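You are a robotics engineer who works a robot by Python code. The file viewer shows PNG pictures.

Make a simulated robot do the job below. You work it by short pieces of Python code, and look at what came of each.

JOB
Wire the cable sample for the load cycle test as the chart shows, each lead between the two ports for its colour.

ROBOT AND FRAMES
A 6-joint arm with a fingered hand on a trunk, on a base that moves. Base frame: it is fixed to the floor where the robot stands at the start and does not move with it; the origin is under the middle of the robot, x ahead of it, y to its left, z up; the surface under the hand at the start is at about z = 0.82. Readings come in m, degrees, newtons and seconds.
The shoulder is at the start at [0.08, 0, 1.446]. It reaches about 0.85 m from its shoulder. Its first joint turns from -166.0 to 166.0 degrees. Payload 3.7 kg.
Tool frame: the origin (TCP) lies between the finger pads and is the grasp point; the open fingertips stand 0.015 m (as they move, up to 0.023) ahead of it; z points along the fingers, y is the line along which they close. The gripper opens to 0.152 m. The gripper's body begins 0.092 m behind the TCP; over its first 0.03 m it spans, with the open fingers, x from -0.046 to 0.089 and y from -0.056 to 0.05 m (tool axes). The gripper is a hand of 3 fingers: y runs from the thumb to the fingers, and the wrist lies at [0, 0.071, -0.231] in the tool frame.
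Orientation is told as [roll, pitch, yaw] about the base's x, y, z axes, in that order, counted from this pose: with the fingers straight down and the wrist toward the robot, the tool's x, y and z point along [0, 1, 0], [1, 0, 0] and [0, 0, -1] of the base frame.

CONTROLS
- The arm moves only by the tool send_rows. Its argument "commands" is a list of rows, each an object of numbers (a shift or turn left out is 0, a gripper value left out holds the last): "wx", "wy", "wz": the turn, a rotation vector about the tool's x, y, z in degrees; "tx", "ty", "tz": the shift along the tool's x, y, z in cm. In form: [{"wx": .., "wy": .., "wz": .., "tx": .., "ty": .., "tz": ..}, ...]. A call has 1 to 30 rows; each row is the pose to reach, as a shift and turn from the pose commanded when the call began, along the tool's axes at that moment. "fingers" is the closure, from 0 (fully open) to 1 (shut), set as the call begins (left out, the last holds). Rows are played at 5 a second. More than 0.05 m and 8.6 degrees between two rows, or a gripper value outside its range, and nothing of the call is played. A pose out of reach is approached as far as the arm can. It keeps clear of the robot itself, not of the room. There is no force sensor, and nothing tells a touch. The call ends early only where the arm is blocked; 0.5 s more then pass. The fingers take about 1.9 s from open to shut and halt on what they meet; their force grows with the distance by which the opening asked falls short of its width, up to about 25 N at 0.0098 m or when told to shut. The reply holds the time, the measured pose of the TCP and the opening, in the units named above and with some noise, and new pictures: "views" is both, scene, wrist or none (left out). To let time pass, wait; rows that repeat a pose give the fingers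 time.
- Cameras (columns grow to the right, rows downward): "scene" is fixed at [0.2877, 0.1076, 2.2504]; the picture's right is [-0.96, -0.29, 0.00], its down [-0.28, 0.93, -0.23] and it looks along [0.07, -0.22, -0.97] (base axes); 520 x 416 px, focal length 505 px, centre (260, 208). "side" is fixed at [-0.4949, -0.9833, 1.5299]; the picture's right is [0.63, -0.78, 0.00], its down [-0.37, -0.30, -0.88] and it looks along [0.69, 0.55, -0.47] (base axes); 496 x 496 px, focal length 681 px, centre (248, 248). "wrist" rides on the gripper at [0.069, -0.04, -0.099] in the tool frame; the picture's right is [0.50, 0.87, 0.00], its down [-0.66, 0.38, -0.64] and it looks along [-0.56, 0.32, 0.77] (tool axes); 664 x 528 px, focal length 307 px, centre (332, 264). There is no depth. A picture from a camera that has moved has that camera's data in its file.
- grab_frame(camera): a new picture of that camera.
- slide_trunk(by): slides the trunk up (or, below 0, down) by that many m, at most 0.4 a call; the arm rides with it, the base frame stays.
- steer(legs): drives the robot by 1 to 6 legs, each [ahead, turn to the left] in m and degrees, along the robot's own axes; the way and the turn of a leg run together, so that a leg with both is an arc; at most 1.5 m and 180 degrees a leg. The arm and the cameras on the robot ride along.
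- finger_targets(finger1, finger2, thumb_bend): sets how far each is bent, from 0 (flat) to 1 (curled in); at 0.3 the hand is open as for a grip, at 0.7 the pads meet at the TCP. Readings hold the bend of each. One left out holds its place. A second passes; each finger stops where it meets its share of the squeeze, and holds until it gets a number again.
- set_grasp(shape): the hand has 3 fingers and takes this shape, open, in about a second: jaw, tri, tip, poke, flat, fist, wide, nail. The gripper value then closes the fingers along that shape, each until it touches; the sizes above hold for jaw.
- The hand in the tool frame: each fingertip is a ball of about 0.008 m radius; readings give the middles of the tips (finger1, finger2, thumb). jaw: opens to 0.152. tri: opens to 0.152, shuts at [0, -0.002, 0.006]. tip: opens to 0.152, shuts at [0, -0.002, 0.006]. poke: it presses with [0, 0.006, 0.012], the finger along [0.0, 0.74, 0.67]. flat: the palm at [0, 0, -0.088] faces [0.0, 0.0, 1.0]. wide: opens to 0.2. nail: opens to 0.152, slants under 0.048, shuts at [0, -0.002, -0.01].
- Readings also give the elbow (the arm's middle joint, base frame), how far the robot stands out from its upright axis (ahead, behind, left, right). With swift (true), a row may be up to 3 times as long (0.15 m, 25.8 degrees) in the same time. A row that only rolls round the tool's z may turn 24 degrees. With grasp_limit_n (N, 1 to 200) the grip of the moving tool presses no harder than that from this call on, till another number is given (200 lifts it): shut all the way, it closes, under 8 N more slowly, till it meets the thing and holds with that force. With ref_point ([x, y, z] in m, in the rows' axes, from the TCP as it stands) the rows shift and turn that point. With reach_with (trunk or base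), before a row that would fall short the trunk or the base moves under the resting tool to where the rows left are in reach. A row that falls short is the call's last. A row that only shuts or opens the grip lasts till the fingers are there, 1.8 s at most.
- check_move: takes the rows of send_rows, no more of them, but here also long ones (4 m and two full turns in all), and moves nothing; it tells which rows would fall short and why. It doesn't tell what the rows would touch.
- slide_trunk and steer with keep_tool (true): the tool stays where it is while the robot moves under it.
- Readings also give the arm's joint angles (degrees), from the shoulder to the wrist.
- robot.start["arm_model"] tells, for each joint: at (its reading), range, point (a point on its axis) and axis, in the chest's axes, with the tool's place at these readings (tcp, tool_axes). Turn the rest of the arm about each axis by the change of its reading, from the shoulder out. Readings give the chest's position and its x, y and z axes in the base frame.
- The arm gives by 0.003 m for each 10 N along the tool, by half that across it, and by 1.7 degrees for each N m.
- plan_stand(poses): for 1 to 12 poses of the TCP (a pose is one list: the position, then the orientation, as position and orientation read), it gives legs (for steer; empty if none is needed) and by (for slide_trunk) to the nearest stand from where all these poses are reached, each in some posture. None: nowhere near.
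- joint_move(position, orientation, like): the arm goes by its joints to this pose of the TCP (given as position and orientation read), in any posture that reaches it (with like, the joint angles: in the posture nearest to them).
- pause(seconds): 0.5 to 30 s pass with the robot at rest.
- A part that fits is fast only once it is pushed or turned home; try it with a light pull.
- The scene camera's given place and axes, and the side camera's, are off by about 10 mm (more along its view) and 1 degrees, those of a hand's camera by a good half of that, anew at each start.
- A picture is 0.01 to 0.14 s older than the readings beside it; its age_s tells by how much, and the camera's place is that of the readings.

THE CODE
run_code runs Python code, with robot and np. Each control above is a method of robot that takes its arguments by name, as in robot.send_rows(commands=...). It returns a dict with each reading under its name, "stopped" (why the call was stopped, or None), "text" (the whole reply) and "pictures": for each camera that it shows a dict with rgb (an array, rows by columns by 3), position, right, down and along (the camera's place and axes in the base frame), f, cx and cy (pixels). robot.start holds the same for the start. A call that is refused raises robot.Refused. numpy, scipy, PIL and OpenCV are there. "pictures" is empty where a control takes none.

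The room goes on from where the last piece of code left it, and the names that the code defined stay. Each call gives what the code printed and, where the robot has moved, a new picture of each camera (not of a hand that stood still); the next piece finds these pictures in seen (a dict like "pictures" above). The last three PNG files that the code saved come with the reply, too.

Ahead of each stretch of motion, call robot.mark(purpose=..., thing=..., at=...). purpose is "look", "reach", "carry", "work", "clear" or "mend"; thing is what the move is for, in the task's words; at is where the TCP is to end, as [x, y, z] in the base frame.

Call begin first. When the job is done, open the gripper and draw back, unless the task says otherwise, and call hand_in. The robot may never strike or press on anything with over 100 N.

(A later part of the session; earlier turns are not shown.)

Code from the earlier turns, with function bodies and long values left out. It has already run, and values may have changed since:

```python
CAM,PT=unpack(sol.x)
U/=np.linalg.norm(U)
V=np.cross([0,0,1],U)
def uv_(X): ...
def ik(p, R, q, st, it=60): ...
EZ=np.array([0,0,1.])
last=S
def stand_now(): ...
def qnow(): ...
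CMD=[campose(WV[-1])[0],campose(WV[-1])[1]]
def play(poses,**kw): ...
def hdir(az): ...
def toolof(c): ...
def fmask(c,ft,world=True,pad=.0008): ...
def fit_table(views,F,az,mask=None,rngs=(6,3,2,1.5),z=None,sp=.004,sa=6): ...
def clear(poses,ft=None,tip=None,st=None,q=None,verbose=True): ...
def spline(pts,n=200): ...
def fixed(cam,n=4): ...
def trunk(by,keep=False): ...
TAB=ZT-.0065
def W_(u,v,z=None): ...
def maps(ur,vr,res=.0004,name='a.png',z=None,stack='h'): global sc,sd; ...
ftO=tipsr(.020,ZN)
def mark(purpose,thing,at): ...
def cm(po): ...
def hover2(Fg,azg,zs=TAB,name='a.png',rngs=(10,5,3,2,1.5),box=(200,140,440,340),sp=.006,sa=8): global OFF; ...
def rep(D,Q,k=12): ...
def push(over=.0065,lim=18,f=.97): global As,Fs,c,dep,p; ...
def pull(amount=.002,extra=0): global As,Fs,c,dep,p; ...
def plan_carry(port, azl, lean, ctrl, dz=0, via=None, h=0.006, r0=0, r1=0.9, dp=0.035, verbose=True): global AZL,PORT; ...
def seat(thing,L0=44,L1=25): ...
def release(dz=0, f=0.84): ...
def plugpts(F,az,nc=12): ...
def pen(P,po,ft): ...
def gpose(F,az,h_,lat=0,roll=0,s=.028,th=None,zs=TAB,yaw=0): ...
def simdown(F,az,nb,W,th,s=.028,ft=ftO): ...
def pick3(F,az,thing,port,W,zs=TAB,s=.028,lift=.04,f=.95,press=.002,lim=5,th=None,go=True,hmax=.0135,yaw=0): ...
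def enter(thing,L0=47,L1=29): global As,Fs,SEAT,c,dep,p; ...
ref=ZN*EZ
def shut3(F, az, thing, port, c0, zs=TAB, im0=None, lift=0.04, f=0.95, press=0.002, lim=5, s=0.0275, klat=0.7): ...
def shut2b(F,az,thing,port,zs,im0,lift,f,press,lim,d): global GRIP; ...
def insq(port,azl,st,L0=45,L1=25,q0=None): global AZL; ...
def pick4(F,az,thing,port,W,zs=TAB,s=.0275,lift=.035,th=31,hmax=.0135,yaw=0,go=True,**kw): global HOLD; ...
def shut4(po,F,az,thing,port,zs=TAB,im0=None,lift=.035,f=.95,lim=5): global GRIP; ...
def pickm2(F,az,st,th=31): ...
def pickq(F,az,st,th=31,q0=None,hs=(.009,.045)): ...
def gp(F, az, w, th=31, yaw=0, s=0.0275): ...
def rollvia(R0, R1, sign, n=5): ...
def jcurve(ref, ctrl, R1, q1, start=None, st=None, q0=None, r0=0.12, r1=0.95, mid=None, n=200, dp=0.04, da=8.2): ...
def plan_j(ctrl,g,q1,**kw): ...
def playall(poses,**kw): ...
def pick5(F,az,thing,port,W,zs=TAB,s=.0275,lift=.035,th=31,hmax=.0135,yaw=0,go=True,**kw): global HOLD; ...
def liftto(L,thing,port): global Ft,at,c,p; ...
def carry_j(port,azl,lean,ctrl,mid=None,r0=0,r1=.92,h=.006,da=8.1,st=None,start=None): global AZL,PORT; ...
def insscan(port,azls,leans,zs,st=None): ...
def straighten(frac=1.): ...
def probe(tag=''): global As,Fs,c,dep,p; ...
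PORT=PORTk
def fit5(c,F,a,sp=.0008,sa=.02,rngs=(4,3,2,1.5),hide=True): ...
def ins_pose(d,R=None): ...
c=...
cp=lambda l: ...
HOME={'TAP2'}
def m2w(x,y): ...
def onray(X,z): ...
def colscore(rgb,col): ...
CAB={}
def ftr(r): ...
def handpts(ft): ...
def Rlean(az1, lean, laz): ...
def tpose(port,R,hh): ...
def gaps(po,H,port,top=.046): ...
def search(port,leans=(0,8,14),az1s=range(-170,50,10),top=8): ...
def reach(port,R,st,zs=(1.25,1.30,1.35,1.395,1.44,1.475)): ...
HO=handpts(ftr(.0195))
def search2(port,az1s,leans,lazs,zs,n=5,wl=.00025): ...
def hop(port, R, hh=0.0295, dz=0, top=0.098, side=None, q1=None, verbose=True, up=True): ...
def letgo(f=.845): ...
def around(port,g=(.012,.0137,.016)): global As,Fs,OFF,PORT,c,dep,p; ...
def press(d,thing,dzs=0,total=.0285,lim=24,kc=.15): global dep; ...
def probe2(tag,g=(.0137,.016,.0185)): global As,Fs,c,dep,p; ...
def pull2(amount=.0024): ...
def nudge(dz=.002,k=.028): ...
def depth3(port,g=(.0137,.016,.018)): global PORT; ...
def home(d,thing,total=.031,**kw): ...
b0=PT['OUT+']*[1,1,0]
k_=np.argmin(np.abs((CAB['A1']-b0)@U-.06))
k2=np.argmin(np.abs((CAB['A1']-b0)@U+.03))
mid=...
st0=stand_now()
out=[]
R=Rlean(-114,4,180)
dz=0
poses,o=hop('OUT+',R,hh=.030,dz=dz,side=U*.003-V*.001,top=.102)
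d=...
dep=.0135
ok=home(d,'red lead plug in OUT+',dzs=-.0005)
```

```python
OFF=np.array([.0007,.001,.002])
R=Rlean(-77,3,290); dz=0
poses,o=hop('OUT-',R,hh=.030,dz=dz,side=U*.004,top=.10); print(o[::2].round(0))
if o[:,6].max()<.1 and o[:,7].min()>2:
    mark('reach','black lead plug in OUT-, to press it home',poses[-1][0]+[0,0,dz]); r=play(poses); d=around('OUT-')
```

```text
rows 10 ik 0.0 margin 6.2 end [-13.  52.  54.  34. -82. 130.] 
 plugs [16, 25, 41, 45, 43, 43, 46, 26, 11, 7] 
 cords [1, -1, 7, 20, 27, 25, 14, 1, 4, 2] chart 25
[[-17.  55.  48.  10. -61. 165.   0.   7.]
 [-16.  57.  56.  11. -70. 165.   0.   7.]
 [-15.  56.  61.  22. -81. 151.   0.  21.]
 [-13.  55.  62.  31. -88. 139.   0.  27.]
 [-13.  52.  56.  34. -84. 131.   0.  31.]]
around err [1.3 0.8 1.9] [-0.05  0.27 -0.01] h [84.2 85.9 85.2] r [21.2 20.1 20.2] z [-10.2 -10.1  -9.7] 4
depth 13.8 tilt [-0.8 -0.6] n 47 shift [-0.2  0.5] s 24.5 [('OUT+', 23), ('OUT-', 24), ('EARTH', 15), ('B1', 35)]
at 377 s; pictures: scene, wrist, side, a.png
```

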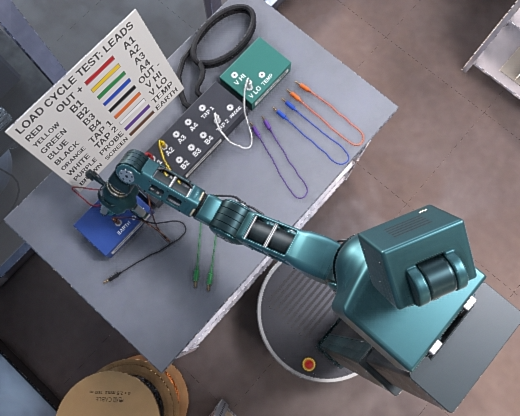

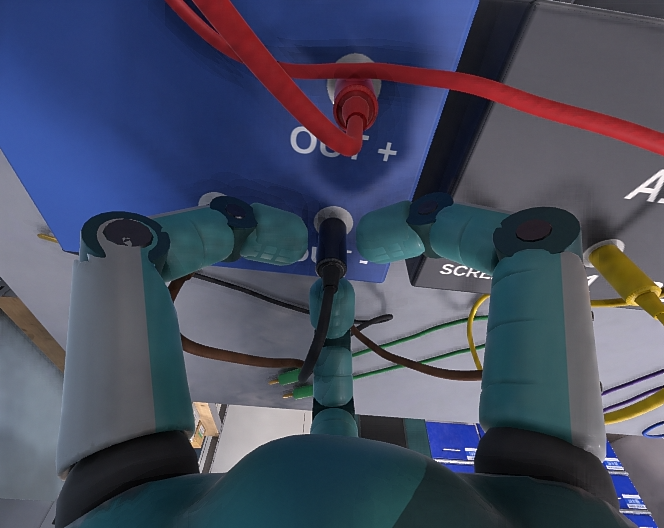

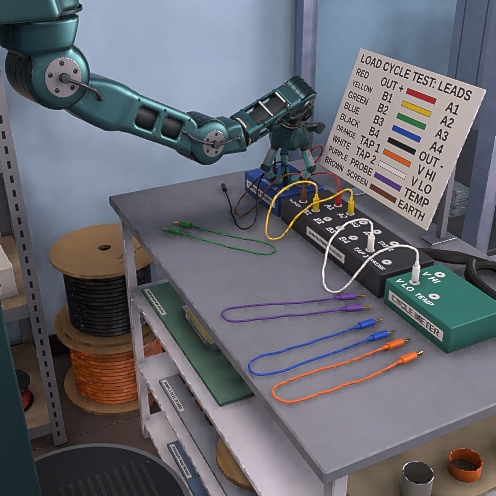

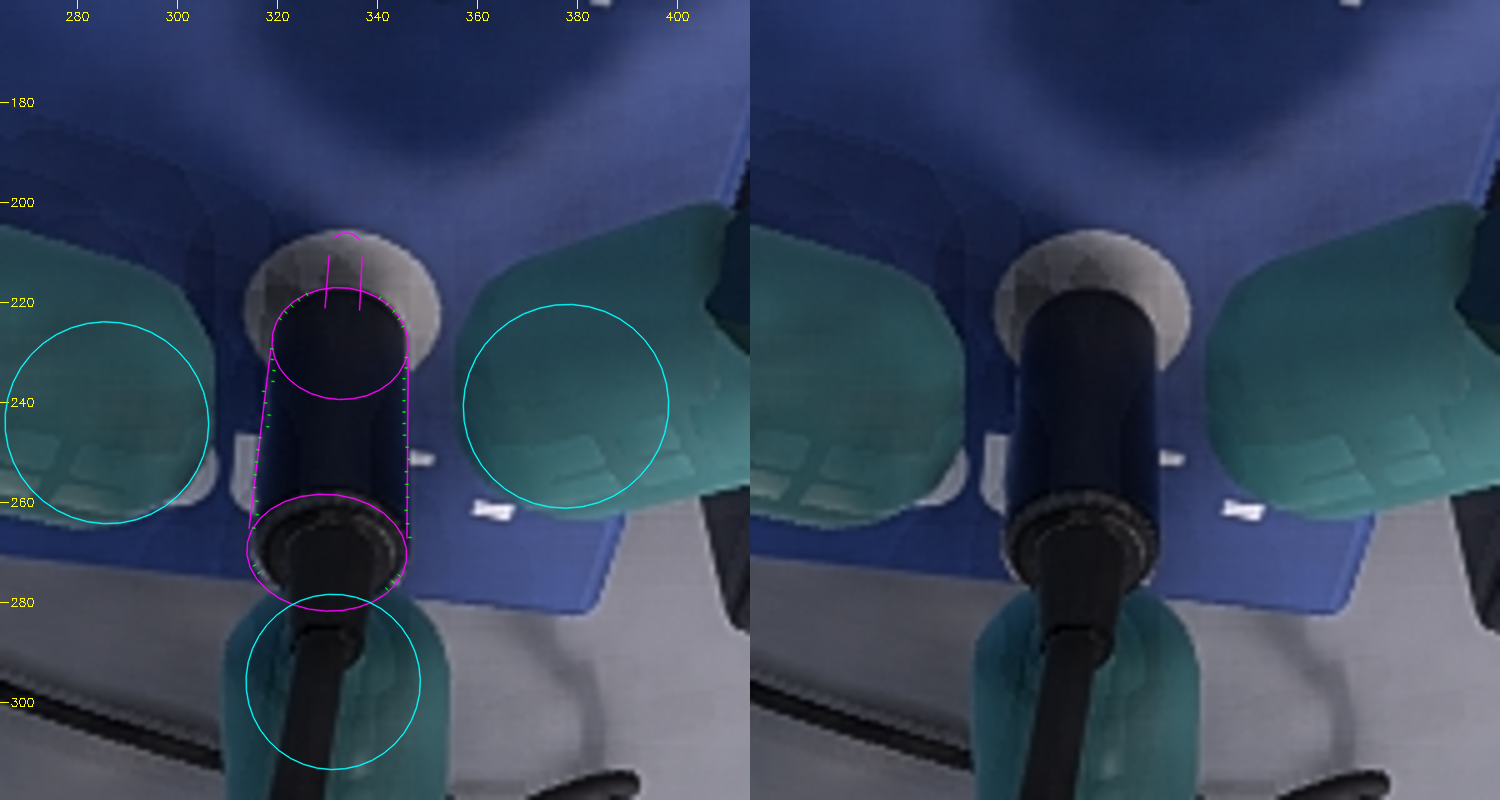

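```python
ok=home(d,'black lead plug in OUT-'); print(ok)
if ok:
    OFF=np.array([.001,.0008,.002]); R=Rlean(-86,1,180)
    poses,o=hop('EARTH',R,hh=.030,side=-U*.002,top=.10); print(o[::2].round(0))
    if o[:,6].max()<.1 and o[:,7].min()>2:
        mark('reach','brown lead plug in EARTH, to press it home',poses[-1][0]); r=play(poses); d=around('EARTH')
```

```text
press hand z 888.7 lag [ 1.1 -0.3 10.5] depth 18.1 tilt [-0.8  0.9] s [22.3 23.6 23.4] dist [12.1 13.5 11.7] 17
hand sank 6.8
pull hand z 888.7 lag [ 1.4 -0.5 -3.7] depth 13.4 tilt [0.5 0.4] s [16.2 18.7 18.5] dist [13.8 10.7 12.7] 18
False
at 381 s; pictures: scene, wrist, side, a.png
```

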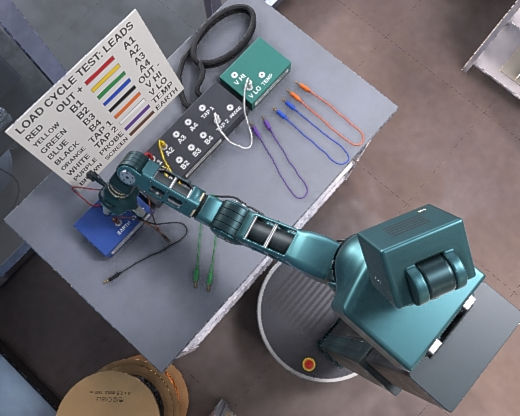

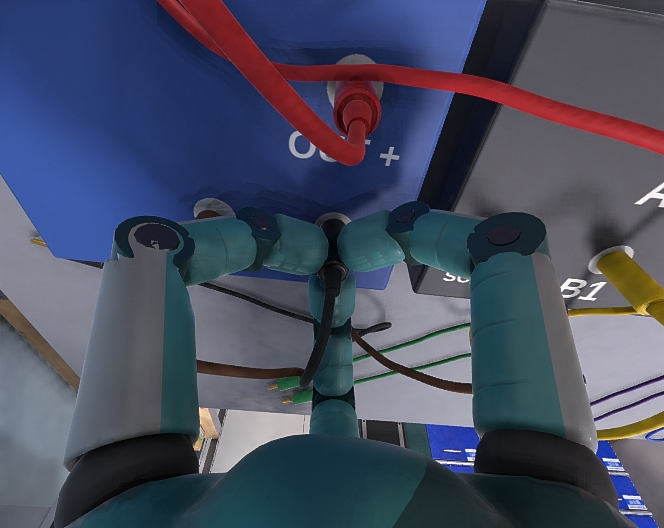

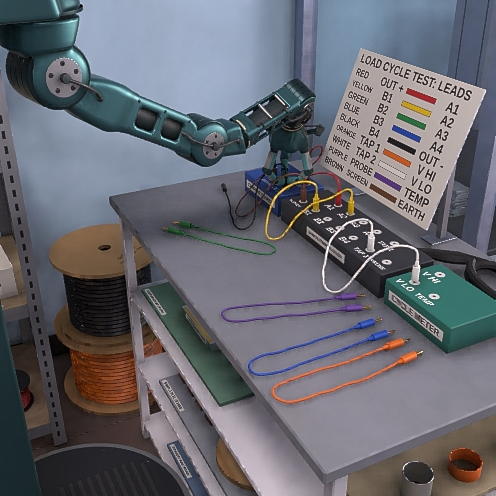

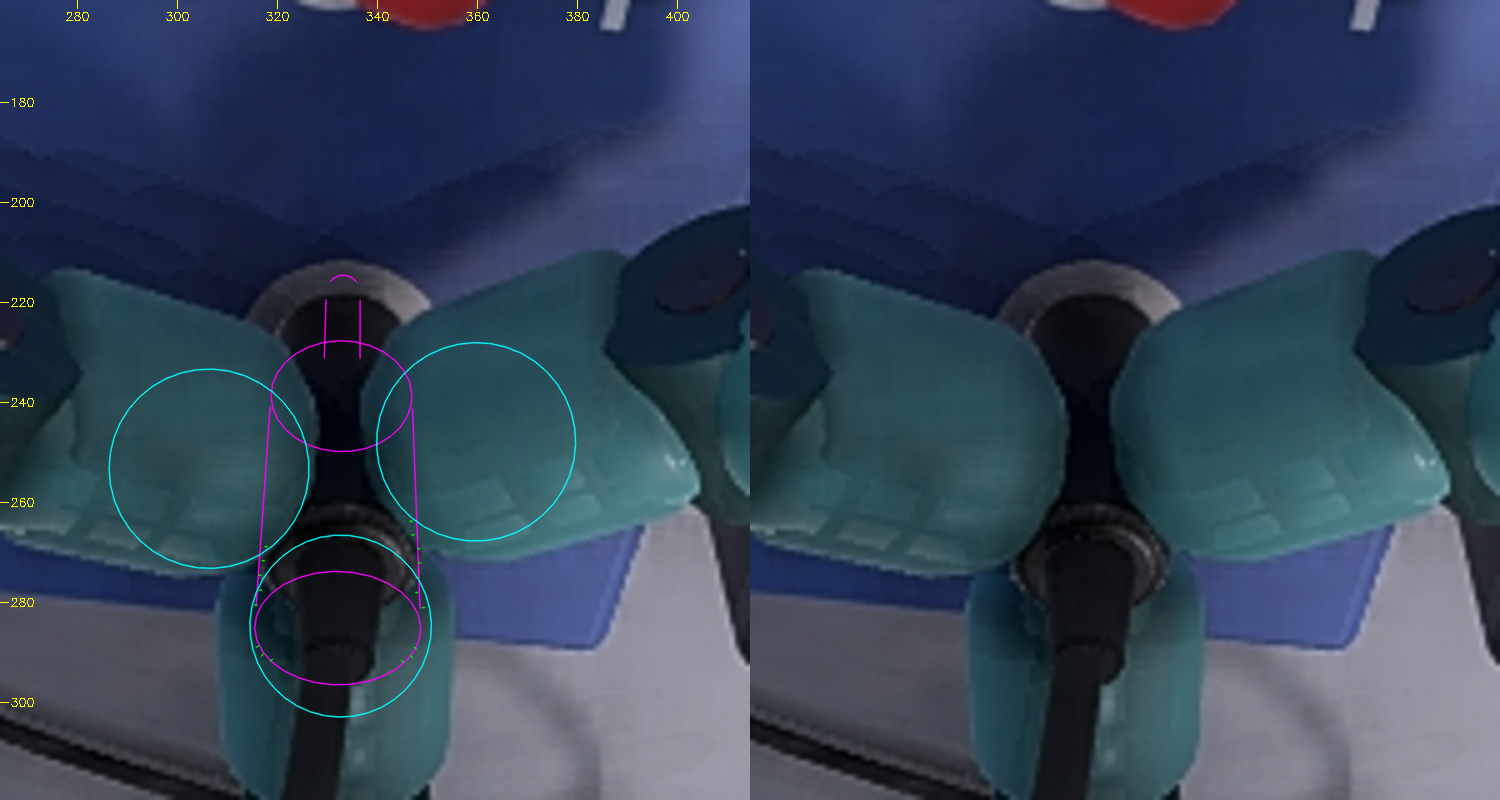

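```python
mark('clear','black lead plug in OUT-',CMD[0]+[0,0,.075]); letgo(); probe2('free',g=(.016,.018)); print(depth3('OUT-'),depth3('OUT-',(.018,)))
import shutil; shutil.copy('a.png','b.png')
if dep>.0172:
    HOME.add('OUT-')
    OFF=np.array([.001,.0008,.002]); R=Rlean(-86,1,180)
    poses,o=hop('EARTH',R,hh=.030,side=-U*.002,top=.10); print(o[::2].round(0))
    if o[:,6].max()<.1 and o[:,7].min()>2:
        mark('reach','brown lead plug in EARTH, to press it home',poses[-1][0]); r=play(poses); d=around('EARTH')
```

```text
free hand z 888.6 lag [-0.5  0.2 -0.1] depth 17.8 tilt [-2.3 -0.2] s [20.7 21.5 22.1] dist [19.1 21.6 18.9] 48
('OUT-', 17.8, [(17.6, 8), (18.5, 6)]) ('OUT-', 17.8, [(17.5, 8), (18.5, 6)])
rows 8 ik 0.0 margin 25.2 end [-21.  52.  55.  24. -73. 143.] 
 plugs [9, 19, 39, 45, 37, 26, 14, 10] 
 cords [2, -3, 10, 23, 17, 5, 12, 15] chart 57
[[-14.  52.  56.  34. -83. 131.   0.  32.]
 [-14.  55.  61.  33. -90. 136.   0.  25.]
 [-20.  56.  61.  25. -83. 145.   0.  27.]
 [-21.  52.  56.  24. -75. 144.   0.  28.]]
around err [0.9 1.2 1.8] [-0.15 -0.04 -0.2 ] h [85.1 84.5 84.8] r [19.8 20.  19.7] z [-10.1  -9.9  -9.6] 3
depth 13.6 tilt [0.3 0.3] n 48 shift [-0.  -0.6] s 24.1 [('OUT+', 28), ('EARTH', 23), ('SCREEN', 38)]
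at 384 s; pictures: scene, wrist, side, b.png, a.png
```

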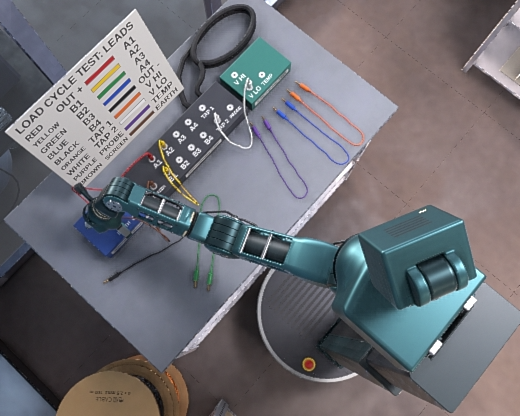

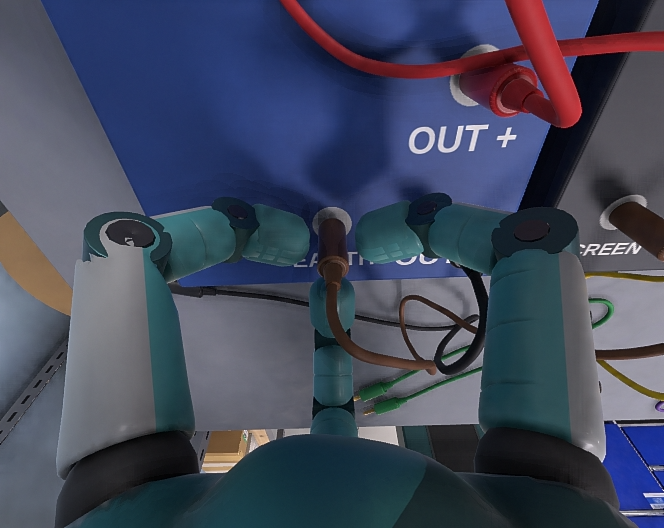

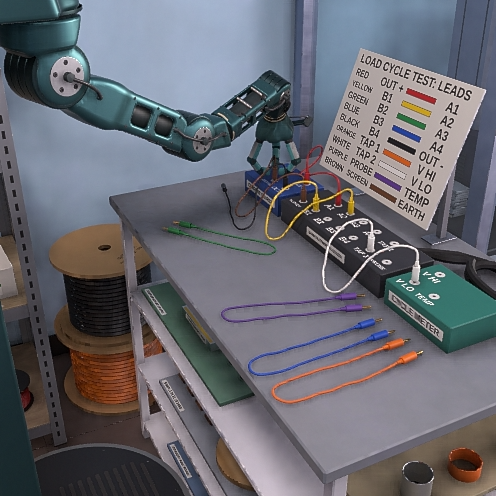

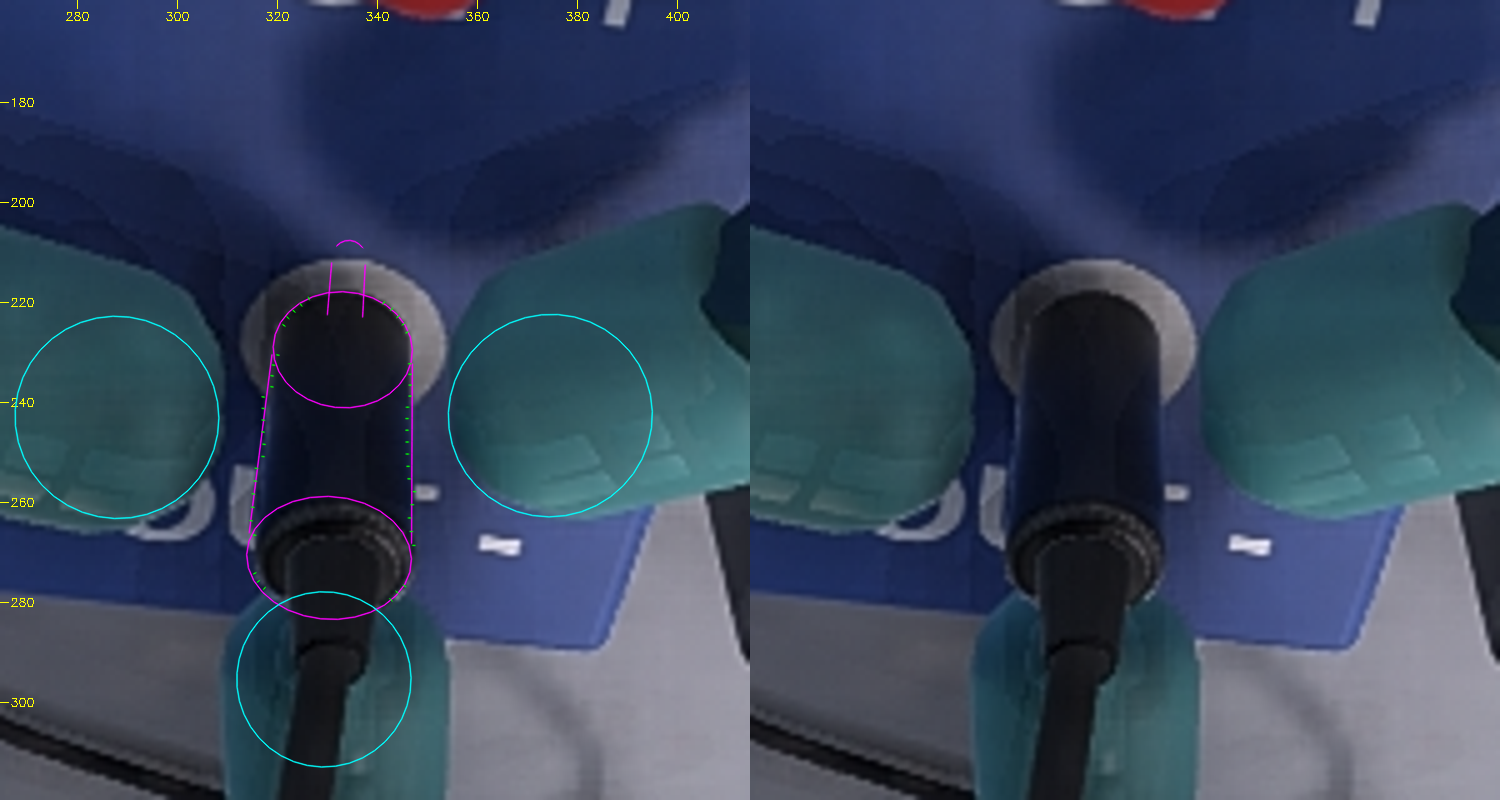

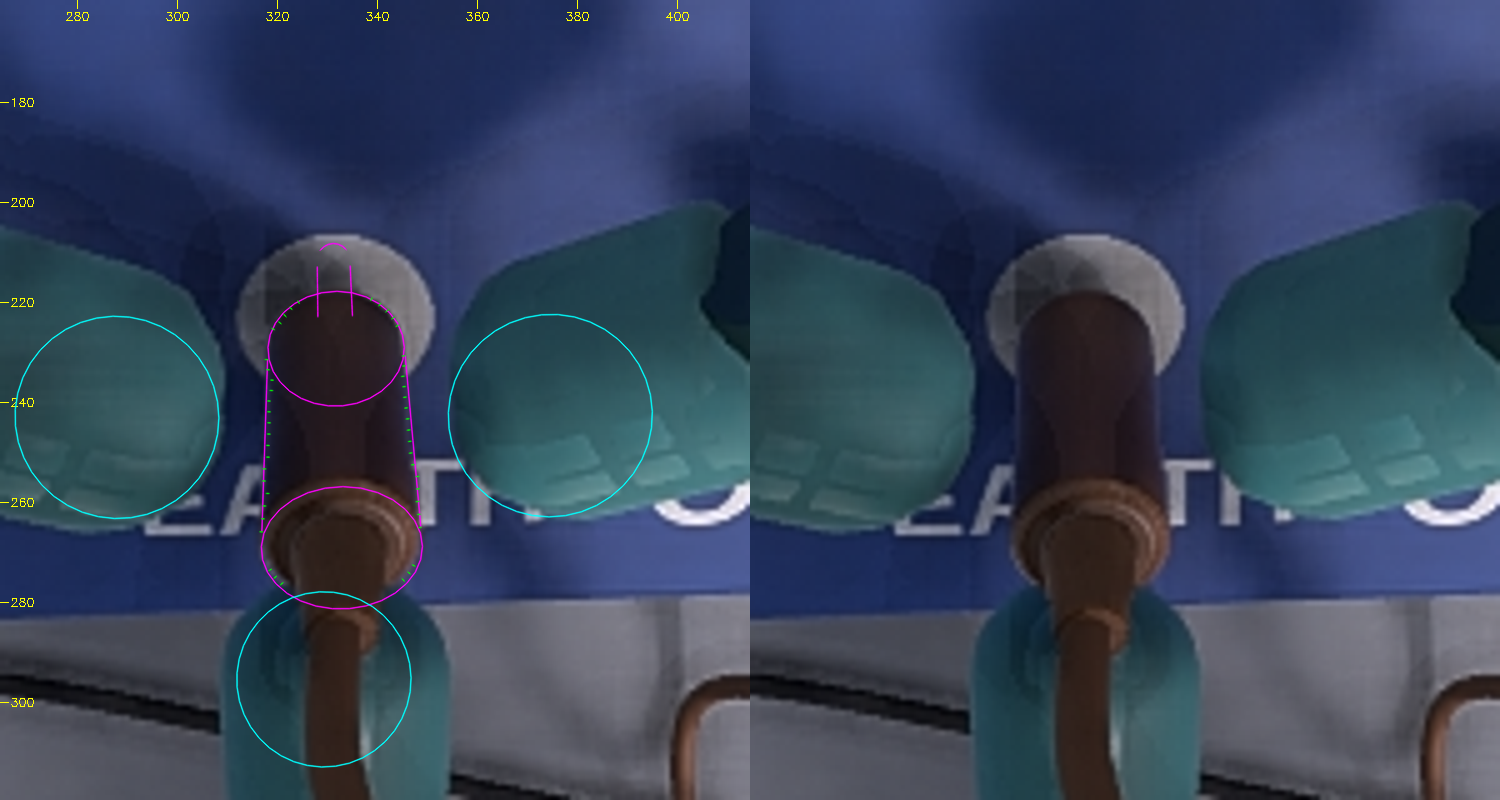

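```python
def pull2(amount=.0024):
    lag=toolof(c)[0]-CMD[0]-OFF; po0=(CMD[0].copy(),CMD[1].copy()); z0=toolof(c)[0][2]
    play([(po0[0]+lag*.5,po0[1]),(po0[0]+lag*[.8,.8,1]+[0,0,amount+.0003],po0[1])]); l=probe2('pull',g=(dep,dep-.0015)); print('hand rose %.1f'%((toolof(c)[0][2]-z0)*1000)); return l
def home(d,thing,total=.031,**kw):
    z0=toolof(c)[0][2]; lag=press(d,thing,total=total,**kw); print('hand sank %.1f'%((z0-toolof(c)[0][2])*1000))
    if dep<.016: return False
    lag=pull2(.003)
    if dep>.016 and lag[2]<-1.2:
        mark('clear',thing,CMD[0]+[0,0,.075]); letgo(); probe2('free'); print(depth3(PORT))
        if dep>.0172: HOME.add(PORT); return True
    return False
ok=home(d,'brown lead plug in EARTH'); print(ok,HOME)
```

```text
press hand z 889.3 lag [ 1.5 -0.2 11.4] depth 17.7 tilt [-1.4  1. ] s [23.2 22.4 23.2] dist [11.1 12.6 11.5] 17
hand sank 5.9
pull hand z 890.3 lag [ 0.1  0.  -2.3] depth 17.9 tilt [-1.2  1.1] s [23.6 23.8 22.8] dist [11.  12.7 11.6] 18
hand rose 1.0
free hand z 890.4 lag [-0.4 -0.2  0.1] depth 18.4 tilt [-0.9 -0.3] s [23.6 22.6 25.5] dist [20.3 21.1 19.1] 48
('EARTH', 18.4, [(18.2, 8), (19.1, 6)])
True {'A2', 'OUT-', 'TAP2', 'B1', 'SCREEN', 'EARTH', 'OUT+', 'A1'}
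at 390 s; pictures: scene, wrist, side, a.png
```

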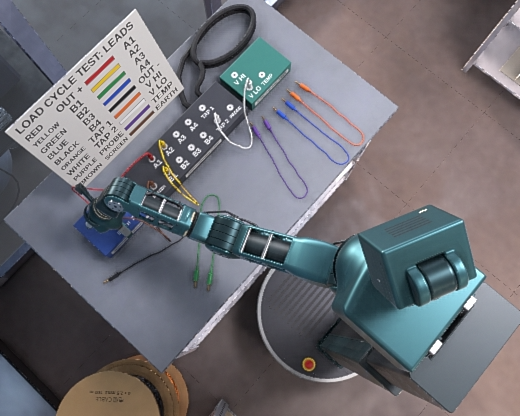

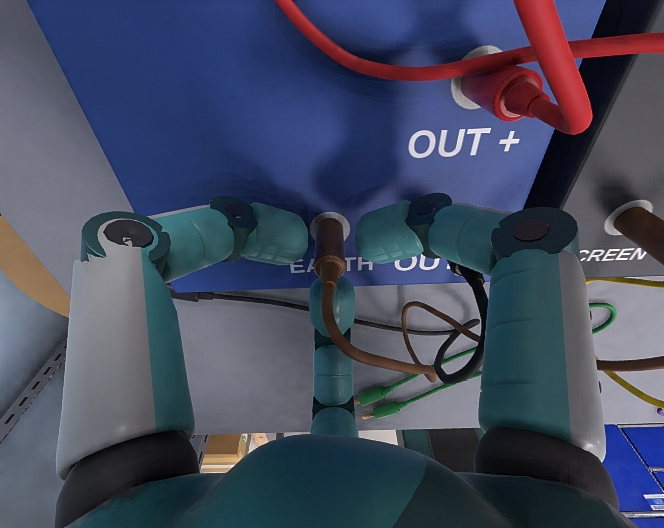

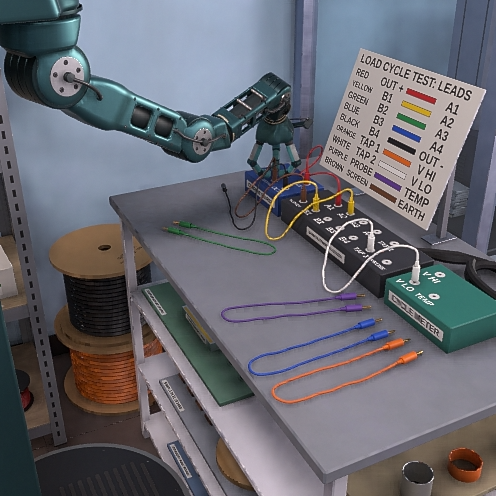

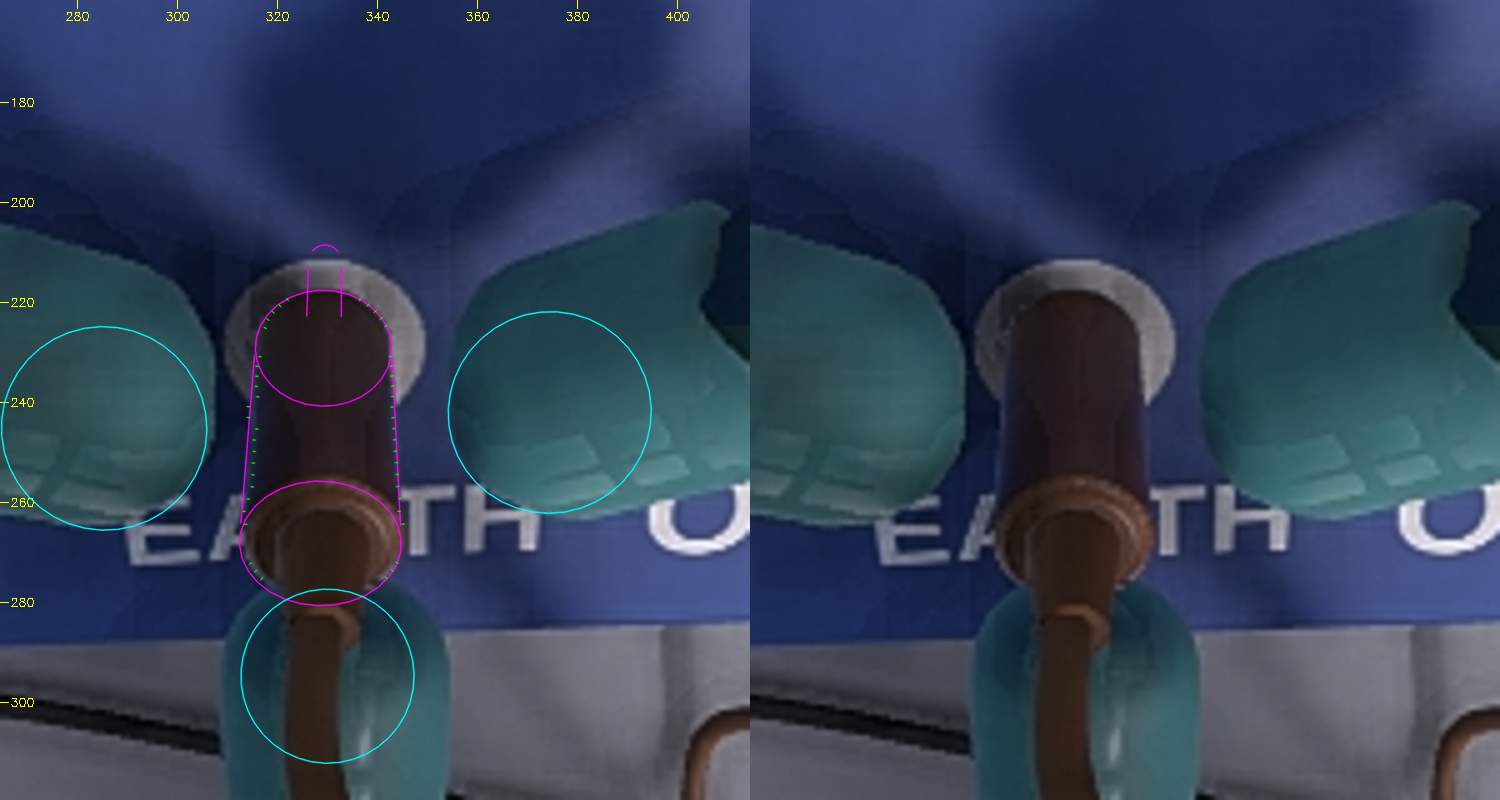

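```python
sc=fixed('scene',8); sd=fixed('side',8)
Fb,azb,s_,E=fit_table([sc],W_(-.328,-.080),53,rngs=(2.5,2,1.5),sp=.006,sa=8); print('black',uv_(Fb),azb)
Fg1,azg1,s_,E=fit_table([sc,sd],W_(-.164,-.258),101,rngs=(2.5,2,1.5),sp=.006,sa=8); print('g1',uv_(Fg1),azg1)
Fg2,azg2,s_,E=fit_table([sc,sd],W_(-.142,-.290),101,rngs=(2.5,2,1.5),sp=.006,sa=8); print('g2',uv_(Fg2),azg2)
st0=stand_now()
def pickscan(F,az,st,zs,yaws=(0,-6),rolls=(0,-4),ths=(31,),q0=None):
    for yaw in yaws:
      for roll in rolls:
        for th in ths:
            row=[]
            for z in zs:
                q,e=ik(*gpose(F,az,.009,0,roll,th=th,yaw=yaw),np.array([0,30,55,10,-105,-az+20.]) if q0 is None else q0,st[:3]+(z,))
                row.append('%d/%d'%(q[2],q[4]+115) if e<1e-4 and q[2]>5 else '-')
            print(yaw,roll,th,row,q.round(0))
zs=(1.15,1.2,1.24,1.28,1.32,1.36); print(zs); pickscan(Fb,azb,st0,zs,rolls=(0,-4,4))
print('base turned left'); pickscan(Fb,azb,st0[:2]+(14,0),zs,rolls=(0,-4))
zs=(1.40,1.42,1.44,1.46,1.478); print(zs); pickscan(Fg1,azg1,st0,zs,rolls=(0,-4,4)); pickscan(Fg2,azg2,st0,zs,rolls=(0,-4,4))
maps((-.42,.20),(-.38,.0),res=.0005,stack='v')
```

```text
black [-0.329  -0.0798] 46.59030940578762
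g1 [-0.1698 -0.2631] 101.08677113481785
g2 [-0.1492 -0.296 ] 98.06788839081634
(1.15, 1.2, 1.24, 1.28, 1.32, 1.36)
0 0 31 ['46/-4', '38/3', '22/14', '-', '-', '-'] [-29.  58.   6.  28. -83.   1.]
0 -4 31 ['53/-5', '46/2', '36/9', '-', '-', '-'] [-30.  57.   8.  26. -81.   2.]
0 4 31 ['39/-3', '25/7', '-', '-', '-', '-'] [-28.  60.   3.  29. -86.  -1.]
-6 0 31 ['52/-3', '45/3', '35/11', '-', '-', '-'] [-29.  57.   8.  30. -81.   6.]
-6 -4 31 ['57/-4', '51/2', '43/9', '29/19', '-', '-'] [-30.  54.  14.  28. -81.   9.]
-6 4 31 ['47/-2', '38/4', '21/15', '-', '-', '-'] [-28.  58.   5.  32. -83.   4.]
base turned left
0 0 31 ['51/-9', '43/-1', '32/6', '-', '-', '-'] [ 14.  50.  25.  26. -95.   1.]
0 -4 31 ['57/-10', '50/-2', '42/4', '28/15', '-', '-'] [ 13.  49.  25.  24. -92.   1.]
-6 0 31 ['56/-8', '49/-1', '41/5', '24/17', '-', '-'] [ 14.  49.  25.  28. -92.   6.]
-6 -4 31 ['61/-8', '55/-1', '48/5', '37/13', '-', '-'] [ 13.  48.  27.  26. -90.   7.]
(1.4, 1.42, 1.44, 1.46, 1.478)
0 0 31 ['54/-1', '46/4', '35/12', '-', '-'] [-25.  40.  11.   1. -86. -50.]
0 -4 31 ['61/0', '54/4', '46/10', '35/18', '-'] [-24.  39.  14.   1. -83. -51.]
0 4 31 ['45/0', '34/6', '-', '-', '-'] [-25.  42.   9.   1. -89. -49.]
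-6 0 31 ['57/-2', '49/3', '40/10', '24/20', '-'] [-24.  39.  14.   4. -87. -46.]
-6 -4 31 ['63/-1', '57/3', '49/9', '39/16', '25/26'] [-24.  33.  25.   4. -89. -46.]
-6 4 31 ['48/-2', '39/4', '23/15', '-', '-'] [-24.  41.  10.   4. -89. -46.]
0 0 31 ['69/-7', '63/-2', '57/2', '48/8', '39/15'] [-24.  25.  39.   2. -99. -48.]
0 -4 31 ['74/-5', '69/-1', '63/3', '56/9', '48/15'] [ -23.   21.   49.    2. -100.  -49.]
0 4 31 ['63/-8', '57/-3', '49/2', '39/9', '22/20'] [-24.  33.  22.   2. -94. -48.]
-6 0 31 ['71/-7', '66/-2', '59/2', '51/8', '43/14'] [ -22.   23.   43.    5. -101.  -44.]
-6 -4 31 ['76/-5', '71/-1', '65/3', '58/8', '51/14'] [ -22.   19.   52.    5. -101.  -44.]
-6 4 31 ['65/-8', '59/-3', '52/1', '43/8', '30/16'] [-23.  29.  31.   5. -98. -44.]
at 390 s; pictures: a.png
```

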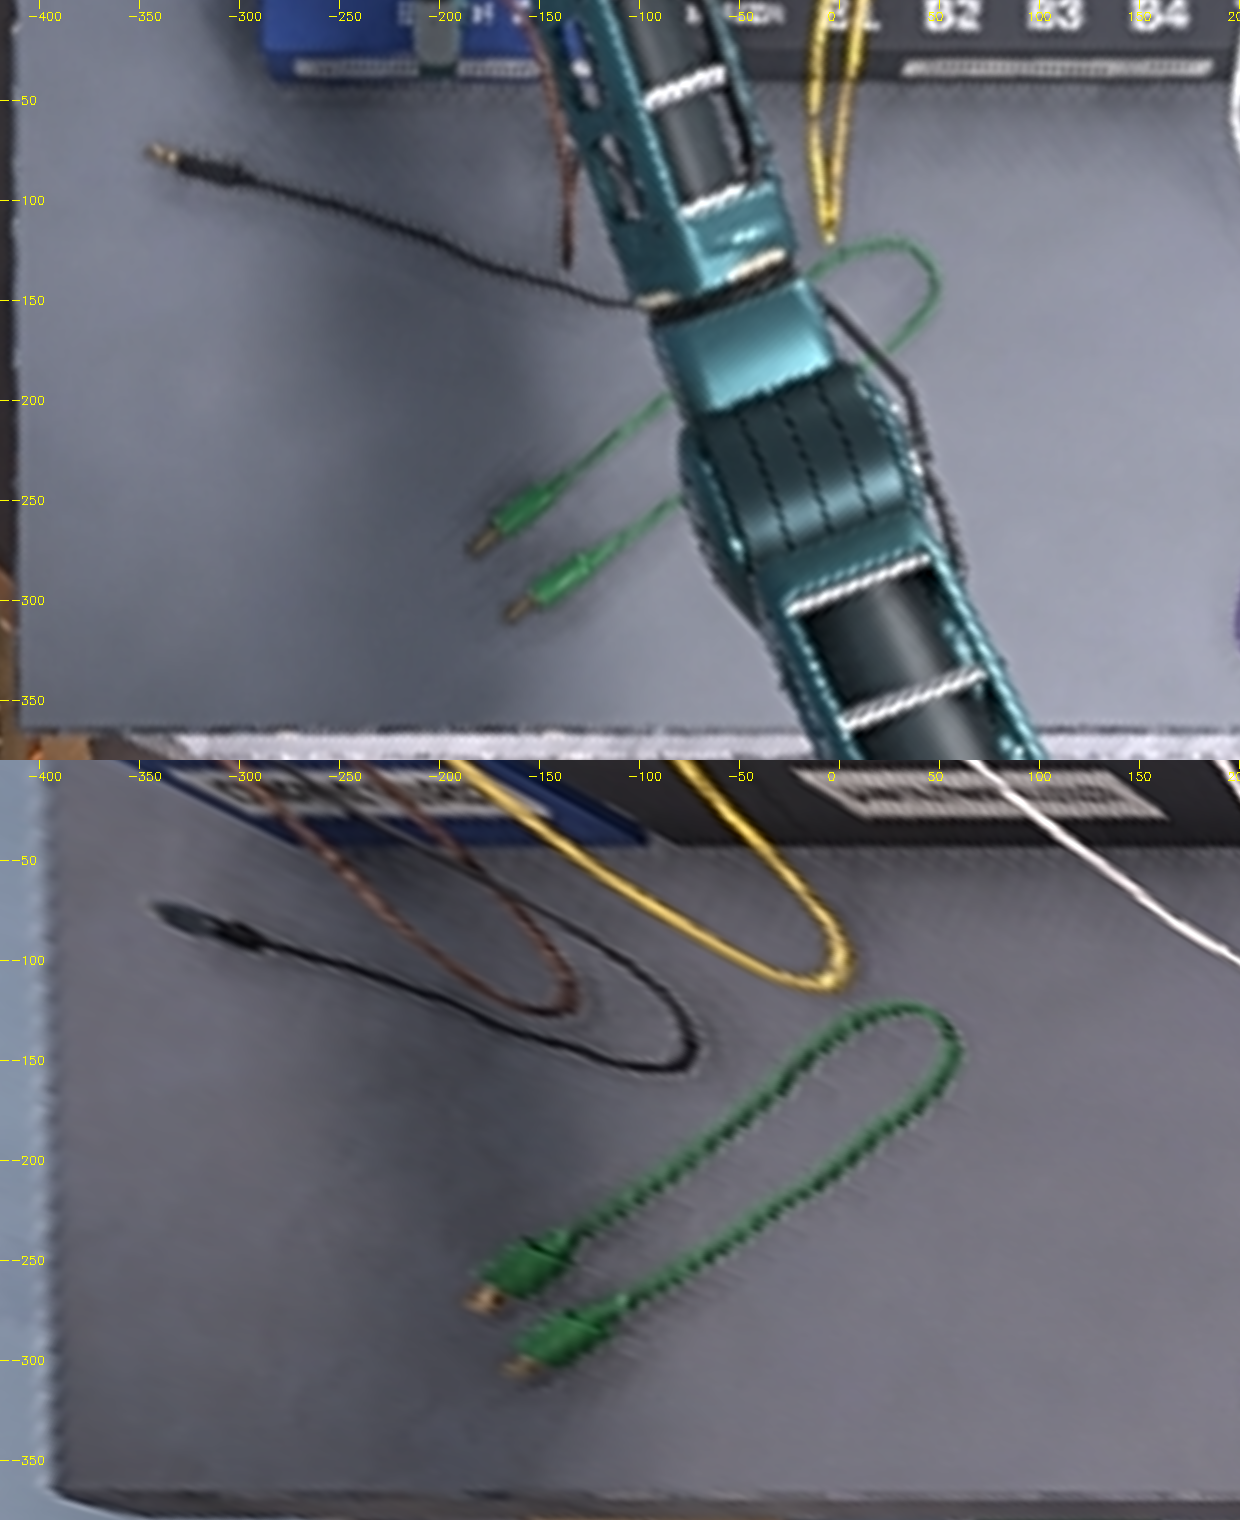

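```python
G1=(W_(-.169,-.262),101.); G2=(W_(-.148,-.295),99.)
print((G2[0]-G1[0])@hdir(191),(G2[0]-G1[0])@hdir(101))
Wg=[(30,-9,-10),(22,-9,-10),(19,-6.5,-8),(15,-3.5,-5),(12.3,-1.2,-2.5),(10.7,0,-1.5)]
simdown(*G1,[G2],[(42,-8,-10)]+Wg,31)
st1=st0[:3]+(1.444,)
P_=[gp(*G1,w,yaw=-2) for w in [(42,-8,-10)]+Wg]; o,b=clear(P_,ft=ftO,st=st1,q=np.array([-25,30,45,1,-105,-50.])); print(o.round(0))
```

```text
0.03907138314924042 0.0018512208958526963
[ 30.  -9. -10.] own 4.9 table 12.1 pushed [0.0] normal [90]
[ 22.  -9. -10.] own -1.7 table 4.1 pushed [0.0] normal [90]
[19.  -6.5 -8. ] own -1.7 table 2.4 pushed [1.5] normal [61]
[15.  -3.5 -5. ] own -1.0 table 0.4 pushed [5.5] normal [64]
[12.3 -1.2 -2.5] own 0.6 table -0.7 pushed [8.0] normal [74]
[10.7  0.  -1.5] own 2.4 table -1.6 pushed [9.5] normal [80]
rows 7 ik err 0.0 margin 4.7 at 0 maxdq 5.9 | [('f3', 'table', -2, 6), ('f2', 'table', 0, 6), ('f1', 'table', 17, 6), ('palm', 'table', 57, 6), ('cam', 'table', 103, 2), ('f2', 'box', 124, 2), ('flange', 'table', 129, 6)]
[[ -24.   21.   65.    3. -110.  -49.    0.    5.]
 [ -24.   22.   61.    3. -107.  -49.    0.    8.]
 [ -24.   22.   58.    3. -105.  -49.    0.   10.]
 [ -24.   24.   55.    3. -105.  -49.    0.   10.]
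 [ -24.   26.   49.    3. -105.  -49.    0.   10.]
 [ -24.   29.   43.    2. -104.  -49.    0.   11.]
 [ -24.   30.   40.    2. -103.  -48.    0.   12.]]
at 390 s; pictures: none, as the robot has not moved
```

```python
Wg=[(31,-8,-9),(23.8,-8,-9),(20,-5.5,-7),(15.5,-2.8,-4.5),(12.3,-1,-2.5),(10.7,0,-1.5)]
simdown(*G1,[G2],[(42,-8,-10)]+Wg,31)
dz=1.444-stand_now()[3]; OFF=np.array([.0005,.0005,.002])
g=cm(gp(*G1,(42,-8,-10,3),yaw=-2)); t1=g[0]+g[1]@ref
start=(CMD[0]+[0,0,dz],CMD[1]); t0=start[0]+start[1]@ref; print(uv_(t0),t0[2])
ctrl=[W_(-.18,-.10,1.05),W_(-.16,-.2,.975),t1+[0,0,.035]+U*.002,t1]
kwj=dict(mid=[(35,-78,80),(25,-98,15)],r0=0,r1=.95,da=8.1,st=st1)
poses=plan_j(ctrl,g,[-24,21,65,3,-110,-49],start=start,**kwj); o,b=clear(poses,st=st1); print(o[::3].round(0))
for P in poses[::3]:
    z=-P[1]@EZ; print(uv_(P[0]).round(3),P[0][2].round(3),'lean',np.degrees(np.arccos(z[2])).round(),np.degrees(np.arctan2(z[1],z[0])).round())
```

```text
[31. -8. -9.] own 6.6 table 13.7 pushed [0.0] normal [90]
[23.8 -8.  -9. ] own 0.6 table 6.5 pushed [0.0] normal [90]
[20.  -5.5 -7. ] own 0.4 table 4.0 pushed [1.5] normal [51]
[15.5 -2.8 -4.5] own 0.5 table 1.2 pushed [6.0] normal [53]
[12.3 -1.  -2.5] own 1.4 table -0.7 pushed [8.5] normal [69]
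[10.7  0.  -1.5] own 2.6 table -1.6 pushed [9.5] normal [80]
[-0.193  -0.0004] 1.0768570947930771
rows 27 max turn 8.14
rows 27 ik err 0.0 margin 5.2 at 26 maxdq 12.6 | [('f3', 'table', 22, 26), ('f2', 'table', 31, 26), ('f1', 'table', 45, 26), ('palm', 'table', 85, 26), ('cam', 'table', 121, 26), ('f2', 'box', 124, 26), ('cam', 'chart', 130, 0)]
[[ -21.   47.   62.   24.  -72.  141.    0.   31.]
 [ -22.   28.   91.   29.  -73.  123.    0.   42.]
 [ -23.   14.  103.   33.  -75.   99.    0.   40.]
 [ -24.    6.  108.   35.  -79.   74.    0.   36.]
 [ -24.    2.  109.   33.  -87.   51.    0.   28.]
 [ -23.   -0.  107.   28.  -94.   27.    0.   21.]
 [ -22.    1.  103.   21. -101.    3.    0.   14.]
 [ -22.    4.   95.   13. -106.  -21.    0.    9.]
 [ -23.   13.   81.    5. -109.  -44.    0.    6.]]
[-0.193 -0.003] 1.065 lean 5.0 174.0
[-0.186 -0.05 ] 1.05 lean 22.0 168.0
[-0.179 -0.101] 1.027 lean 34.0 168.0
[-0.172 -0.14 ] 1.002 lean 43.0 172.0
[-0.168 -0.17 ] 0.977 lean 47.0 179.0
[-0.165 -0.194] 0.952 lean 48.0 -172.0
[-0.162 -0.215] 0.925 lean 46.0 -158.0
[-0.161 -0.231] 0.898 lean 41.0 -141.0
[-0.16  -0.242] 0.873 lean 35.0 -115.0
at 390 s; pictures: none, as the robot has not moved
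```

```python
mark('clear','brown lead plug in EARTH',CMD[0]+[0,0,dz]); trunk(dz); kwj.pop('st')
poses=plan_j(ctrl,g,[-24,21,65,3,-110,-49],**kwj)
mark('reach','green lead',g[0]); r=playall(poses)
F,az,p,c=hover2(*G1,box=(220,130,420,330)); print(qnow(),stand_now())
def nbfit(Fg,azg):
    F_,a_,s_,E_=fit_table([c],Fg,azg,mask=fmask(c,last['fingertips'],pad=.0003),rngs=(12,8,5,3,2,1.5),z=TAB+.0065,sp=.006,sa=8); print('neighbour',uv_(F_),round(a_,1),len(E_[0]),(np.abs(s_.fun)<1.2).sum(),'lat',round((F_-F)@hdir(az+90)*1000,1),'ahead',round((F_-F)@hdir(az)*1000,1)); return F_,a_
G2=nbfit(*G2)
```

```text
rows 27 max turn 8.2
hover err [0.6 1.2 1.5] [0.08 0.09 0.13] h [55.7 42.6 38.3] r [19.7 20.5 20.4] z [ -9.5  -9.  -10.8] 0
plug [0.4971 0.048  0.8268] [-0.1701 -0.264 ] 103.4 n 61 good 61 moved [-1.4  1.8  0. ]
[ -23.1   21.    64.3    2.9 -110.   -49.8] (0.0618, -0.0156, -23.9, 1.4447)
neighbour [-0.1521 -0.2983] 99.8 75 73 lat 38.1 ahead 6.7
at 399 s; pictures: scene, wrist, side, a.png
```

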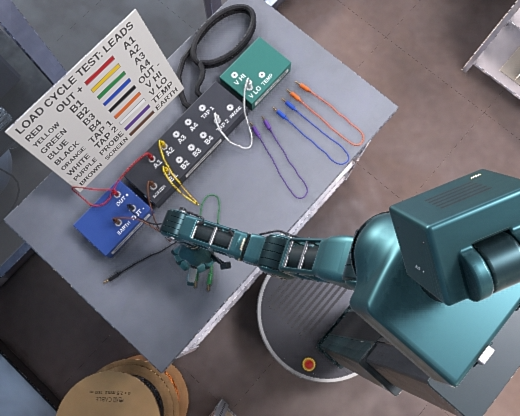

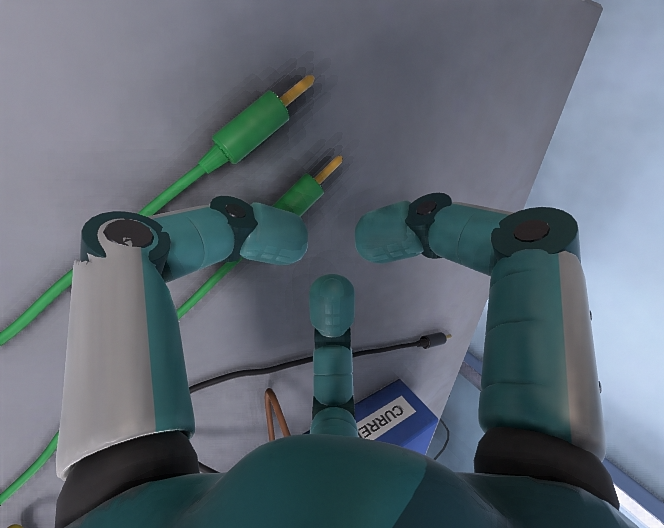

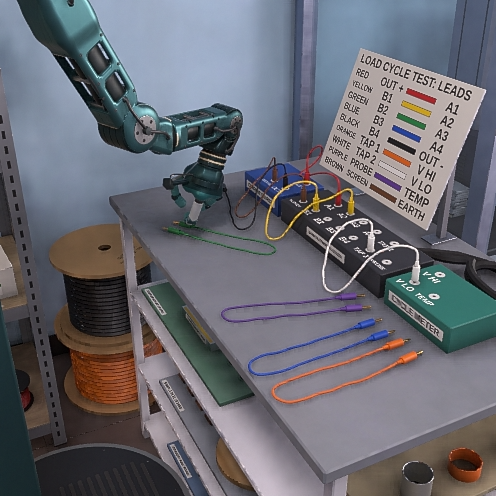

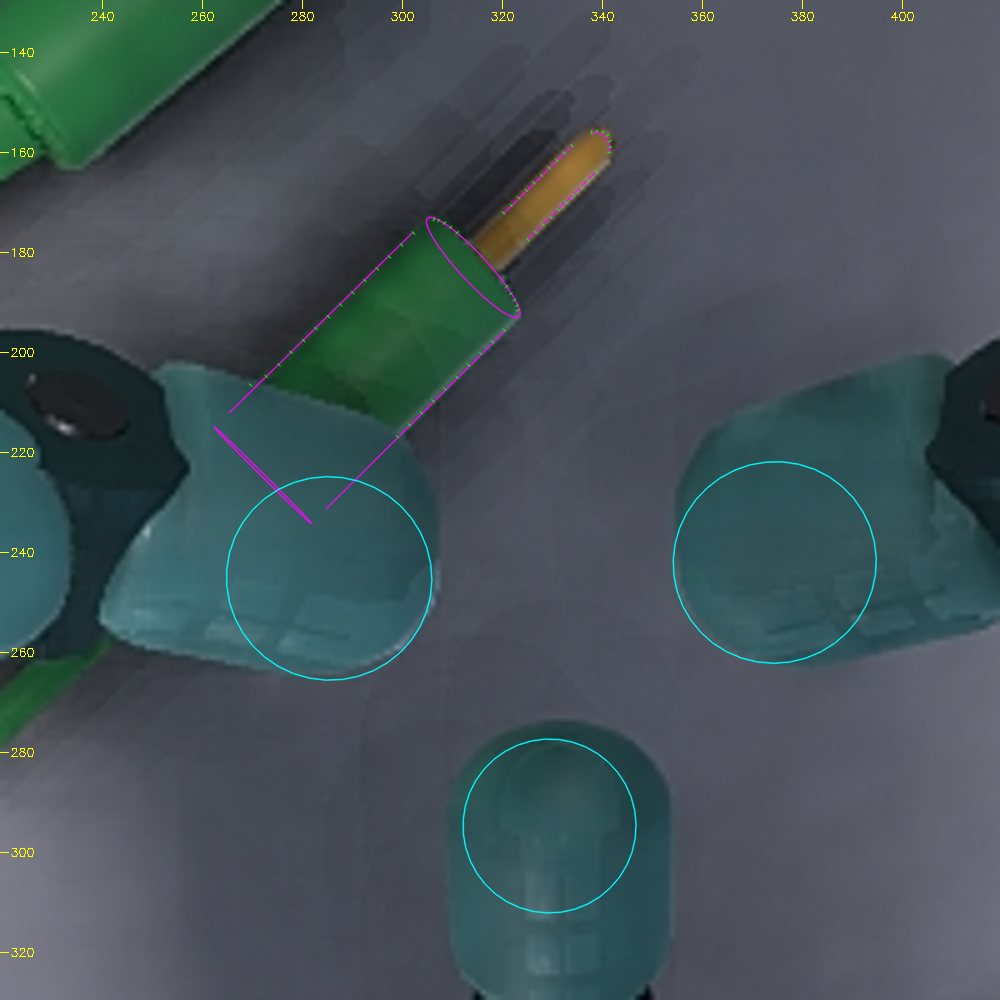

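```python
G1=(F.copy(),az); simdown(F,az,[G2],[(42,-8,-10)]+Wg,31)
Ft,at=pick5(F,az,'green lead','B2',Wg,yaw=-1.5,lift=.03); print(qnow())
```

```text
[31. -8. -9.] own 6.6 table 13.7 pushed [0.0] normal [90]
[23.8 -8.  -9. ] own 0.6 table 6.5 pushed [0.0] normal [90]
[20.  -5.5 -7. ] own 0.4 table 4.0 pushed [0.0] normal [90]
[15.5 -2.8 -4.5] own 0.5 table 1.2 pushed [4.0] normal [51]
[12.3 -1.  -2.5] own 1.4 table -0.7 pushed [7.0] normal [65]
[10.7  0.  -1.5] own 2.6 table -1.6 pushed [8.0] normal [77]
rows 6 ik err 0.0 margin 8.0 at 0 maxdq 5.7 | [('f2', 'table', -3, 5), ('f3', 'table', -3, 5), ('f1', 'table', 14, 5), ('palm', 'table', 56, 5), ('cam', 'table', 104, 5), ('f2', 'box', 126, 1), ('flange', 'table', 128, 5)]
down err [2.4 2.7 2.5] [-0.07  0.21  0.07] h [26.2 10.3 11.2] r [19.7 20.5 20.4] z [ -9.5  -9.  -10.8] 0
down phi 59.1 yaw -2.7 s 28.1 d 4.5 lat 3.2 58
shift 0.1 -3.3
shut err [2.8 0.9 2.4] [ 0.12  0.2  -0.03] h [22.8 11.4 10.7] r [13.  13.6 15.4] z [-12.  -10.3 -11.1] 0
shut phi 58.9 yaw -2.4 s 25.5 d 4.8 lat 0.2
lift err [2.2 1.4 2.8] [0.01 0.18 0.09] h [51.8 41.8 41.1] r [12.5 13.6 15.4] z [-10.8 -10.3 -11.1] 0
hand F [11.1 -2.1  7.3] tip [26.7 -3.4 17.6] n 51 good 43
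lift phi 56.6 yaw -3.9 s 25.5 d 4.8 lat 0.2
[ -24.8   28.2   50.1    0.8 -111.7  -50.6]
at 404 s; pictures: scene, wrist, side, a.png
```

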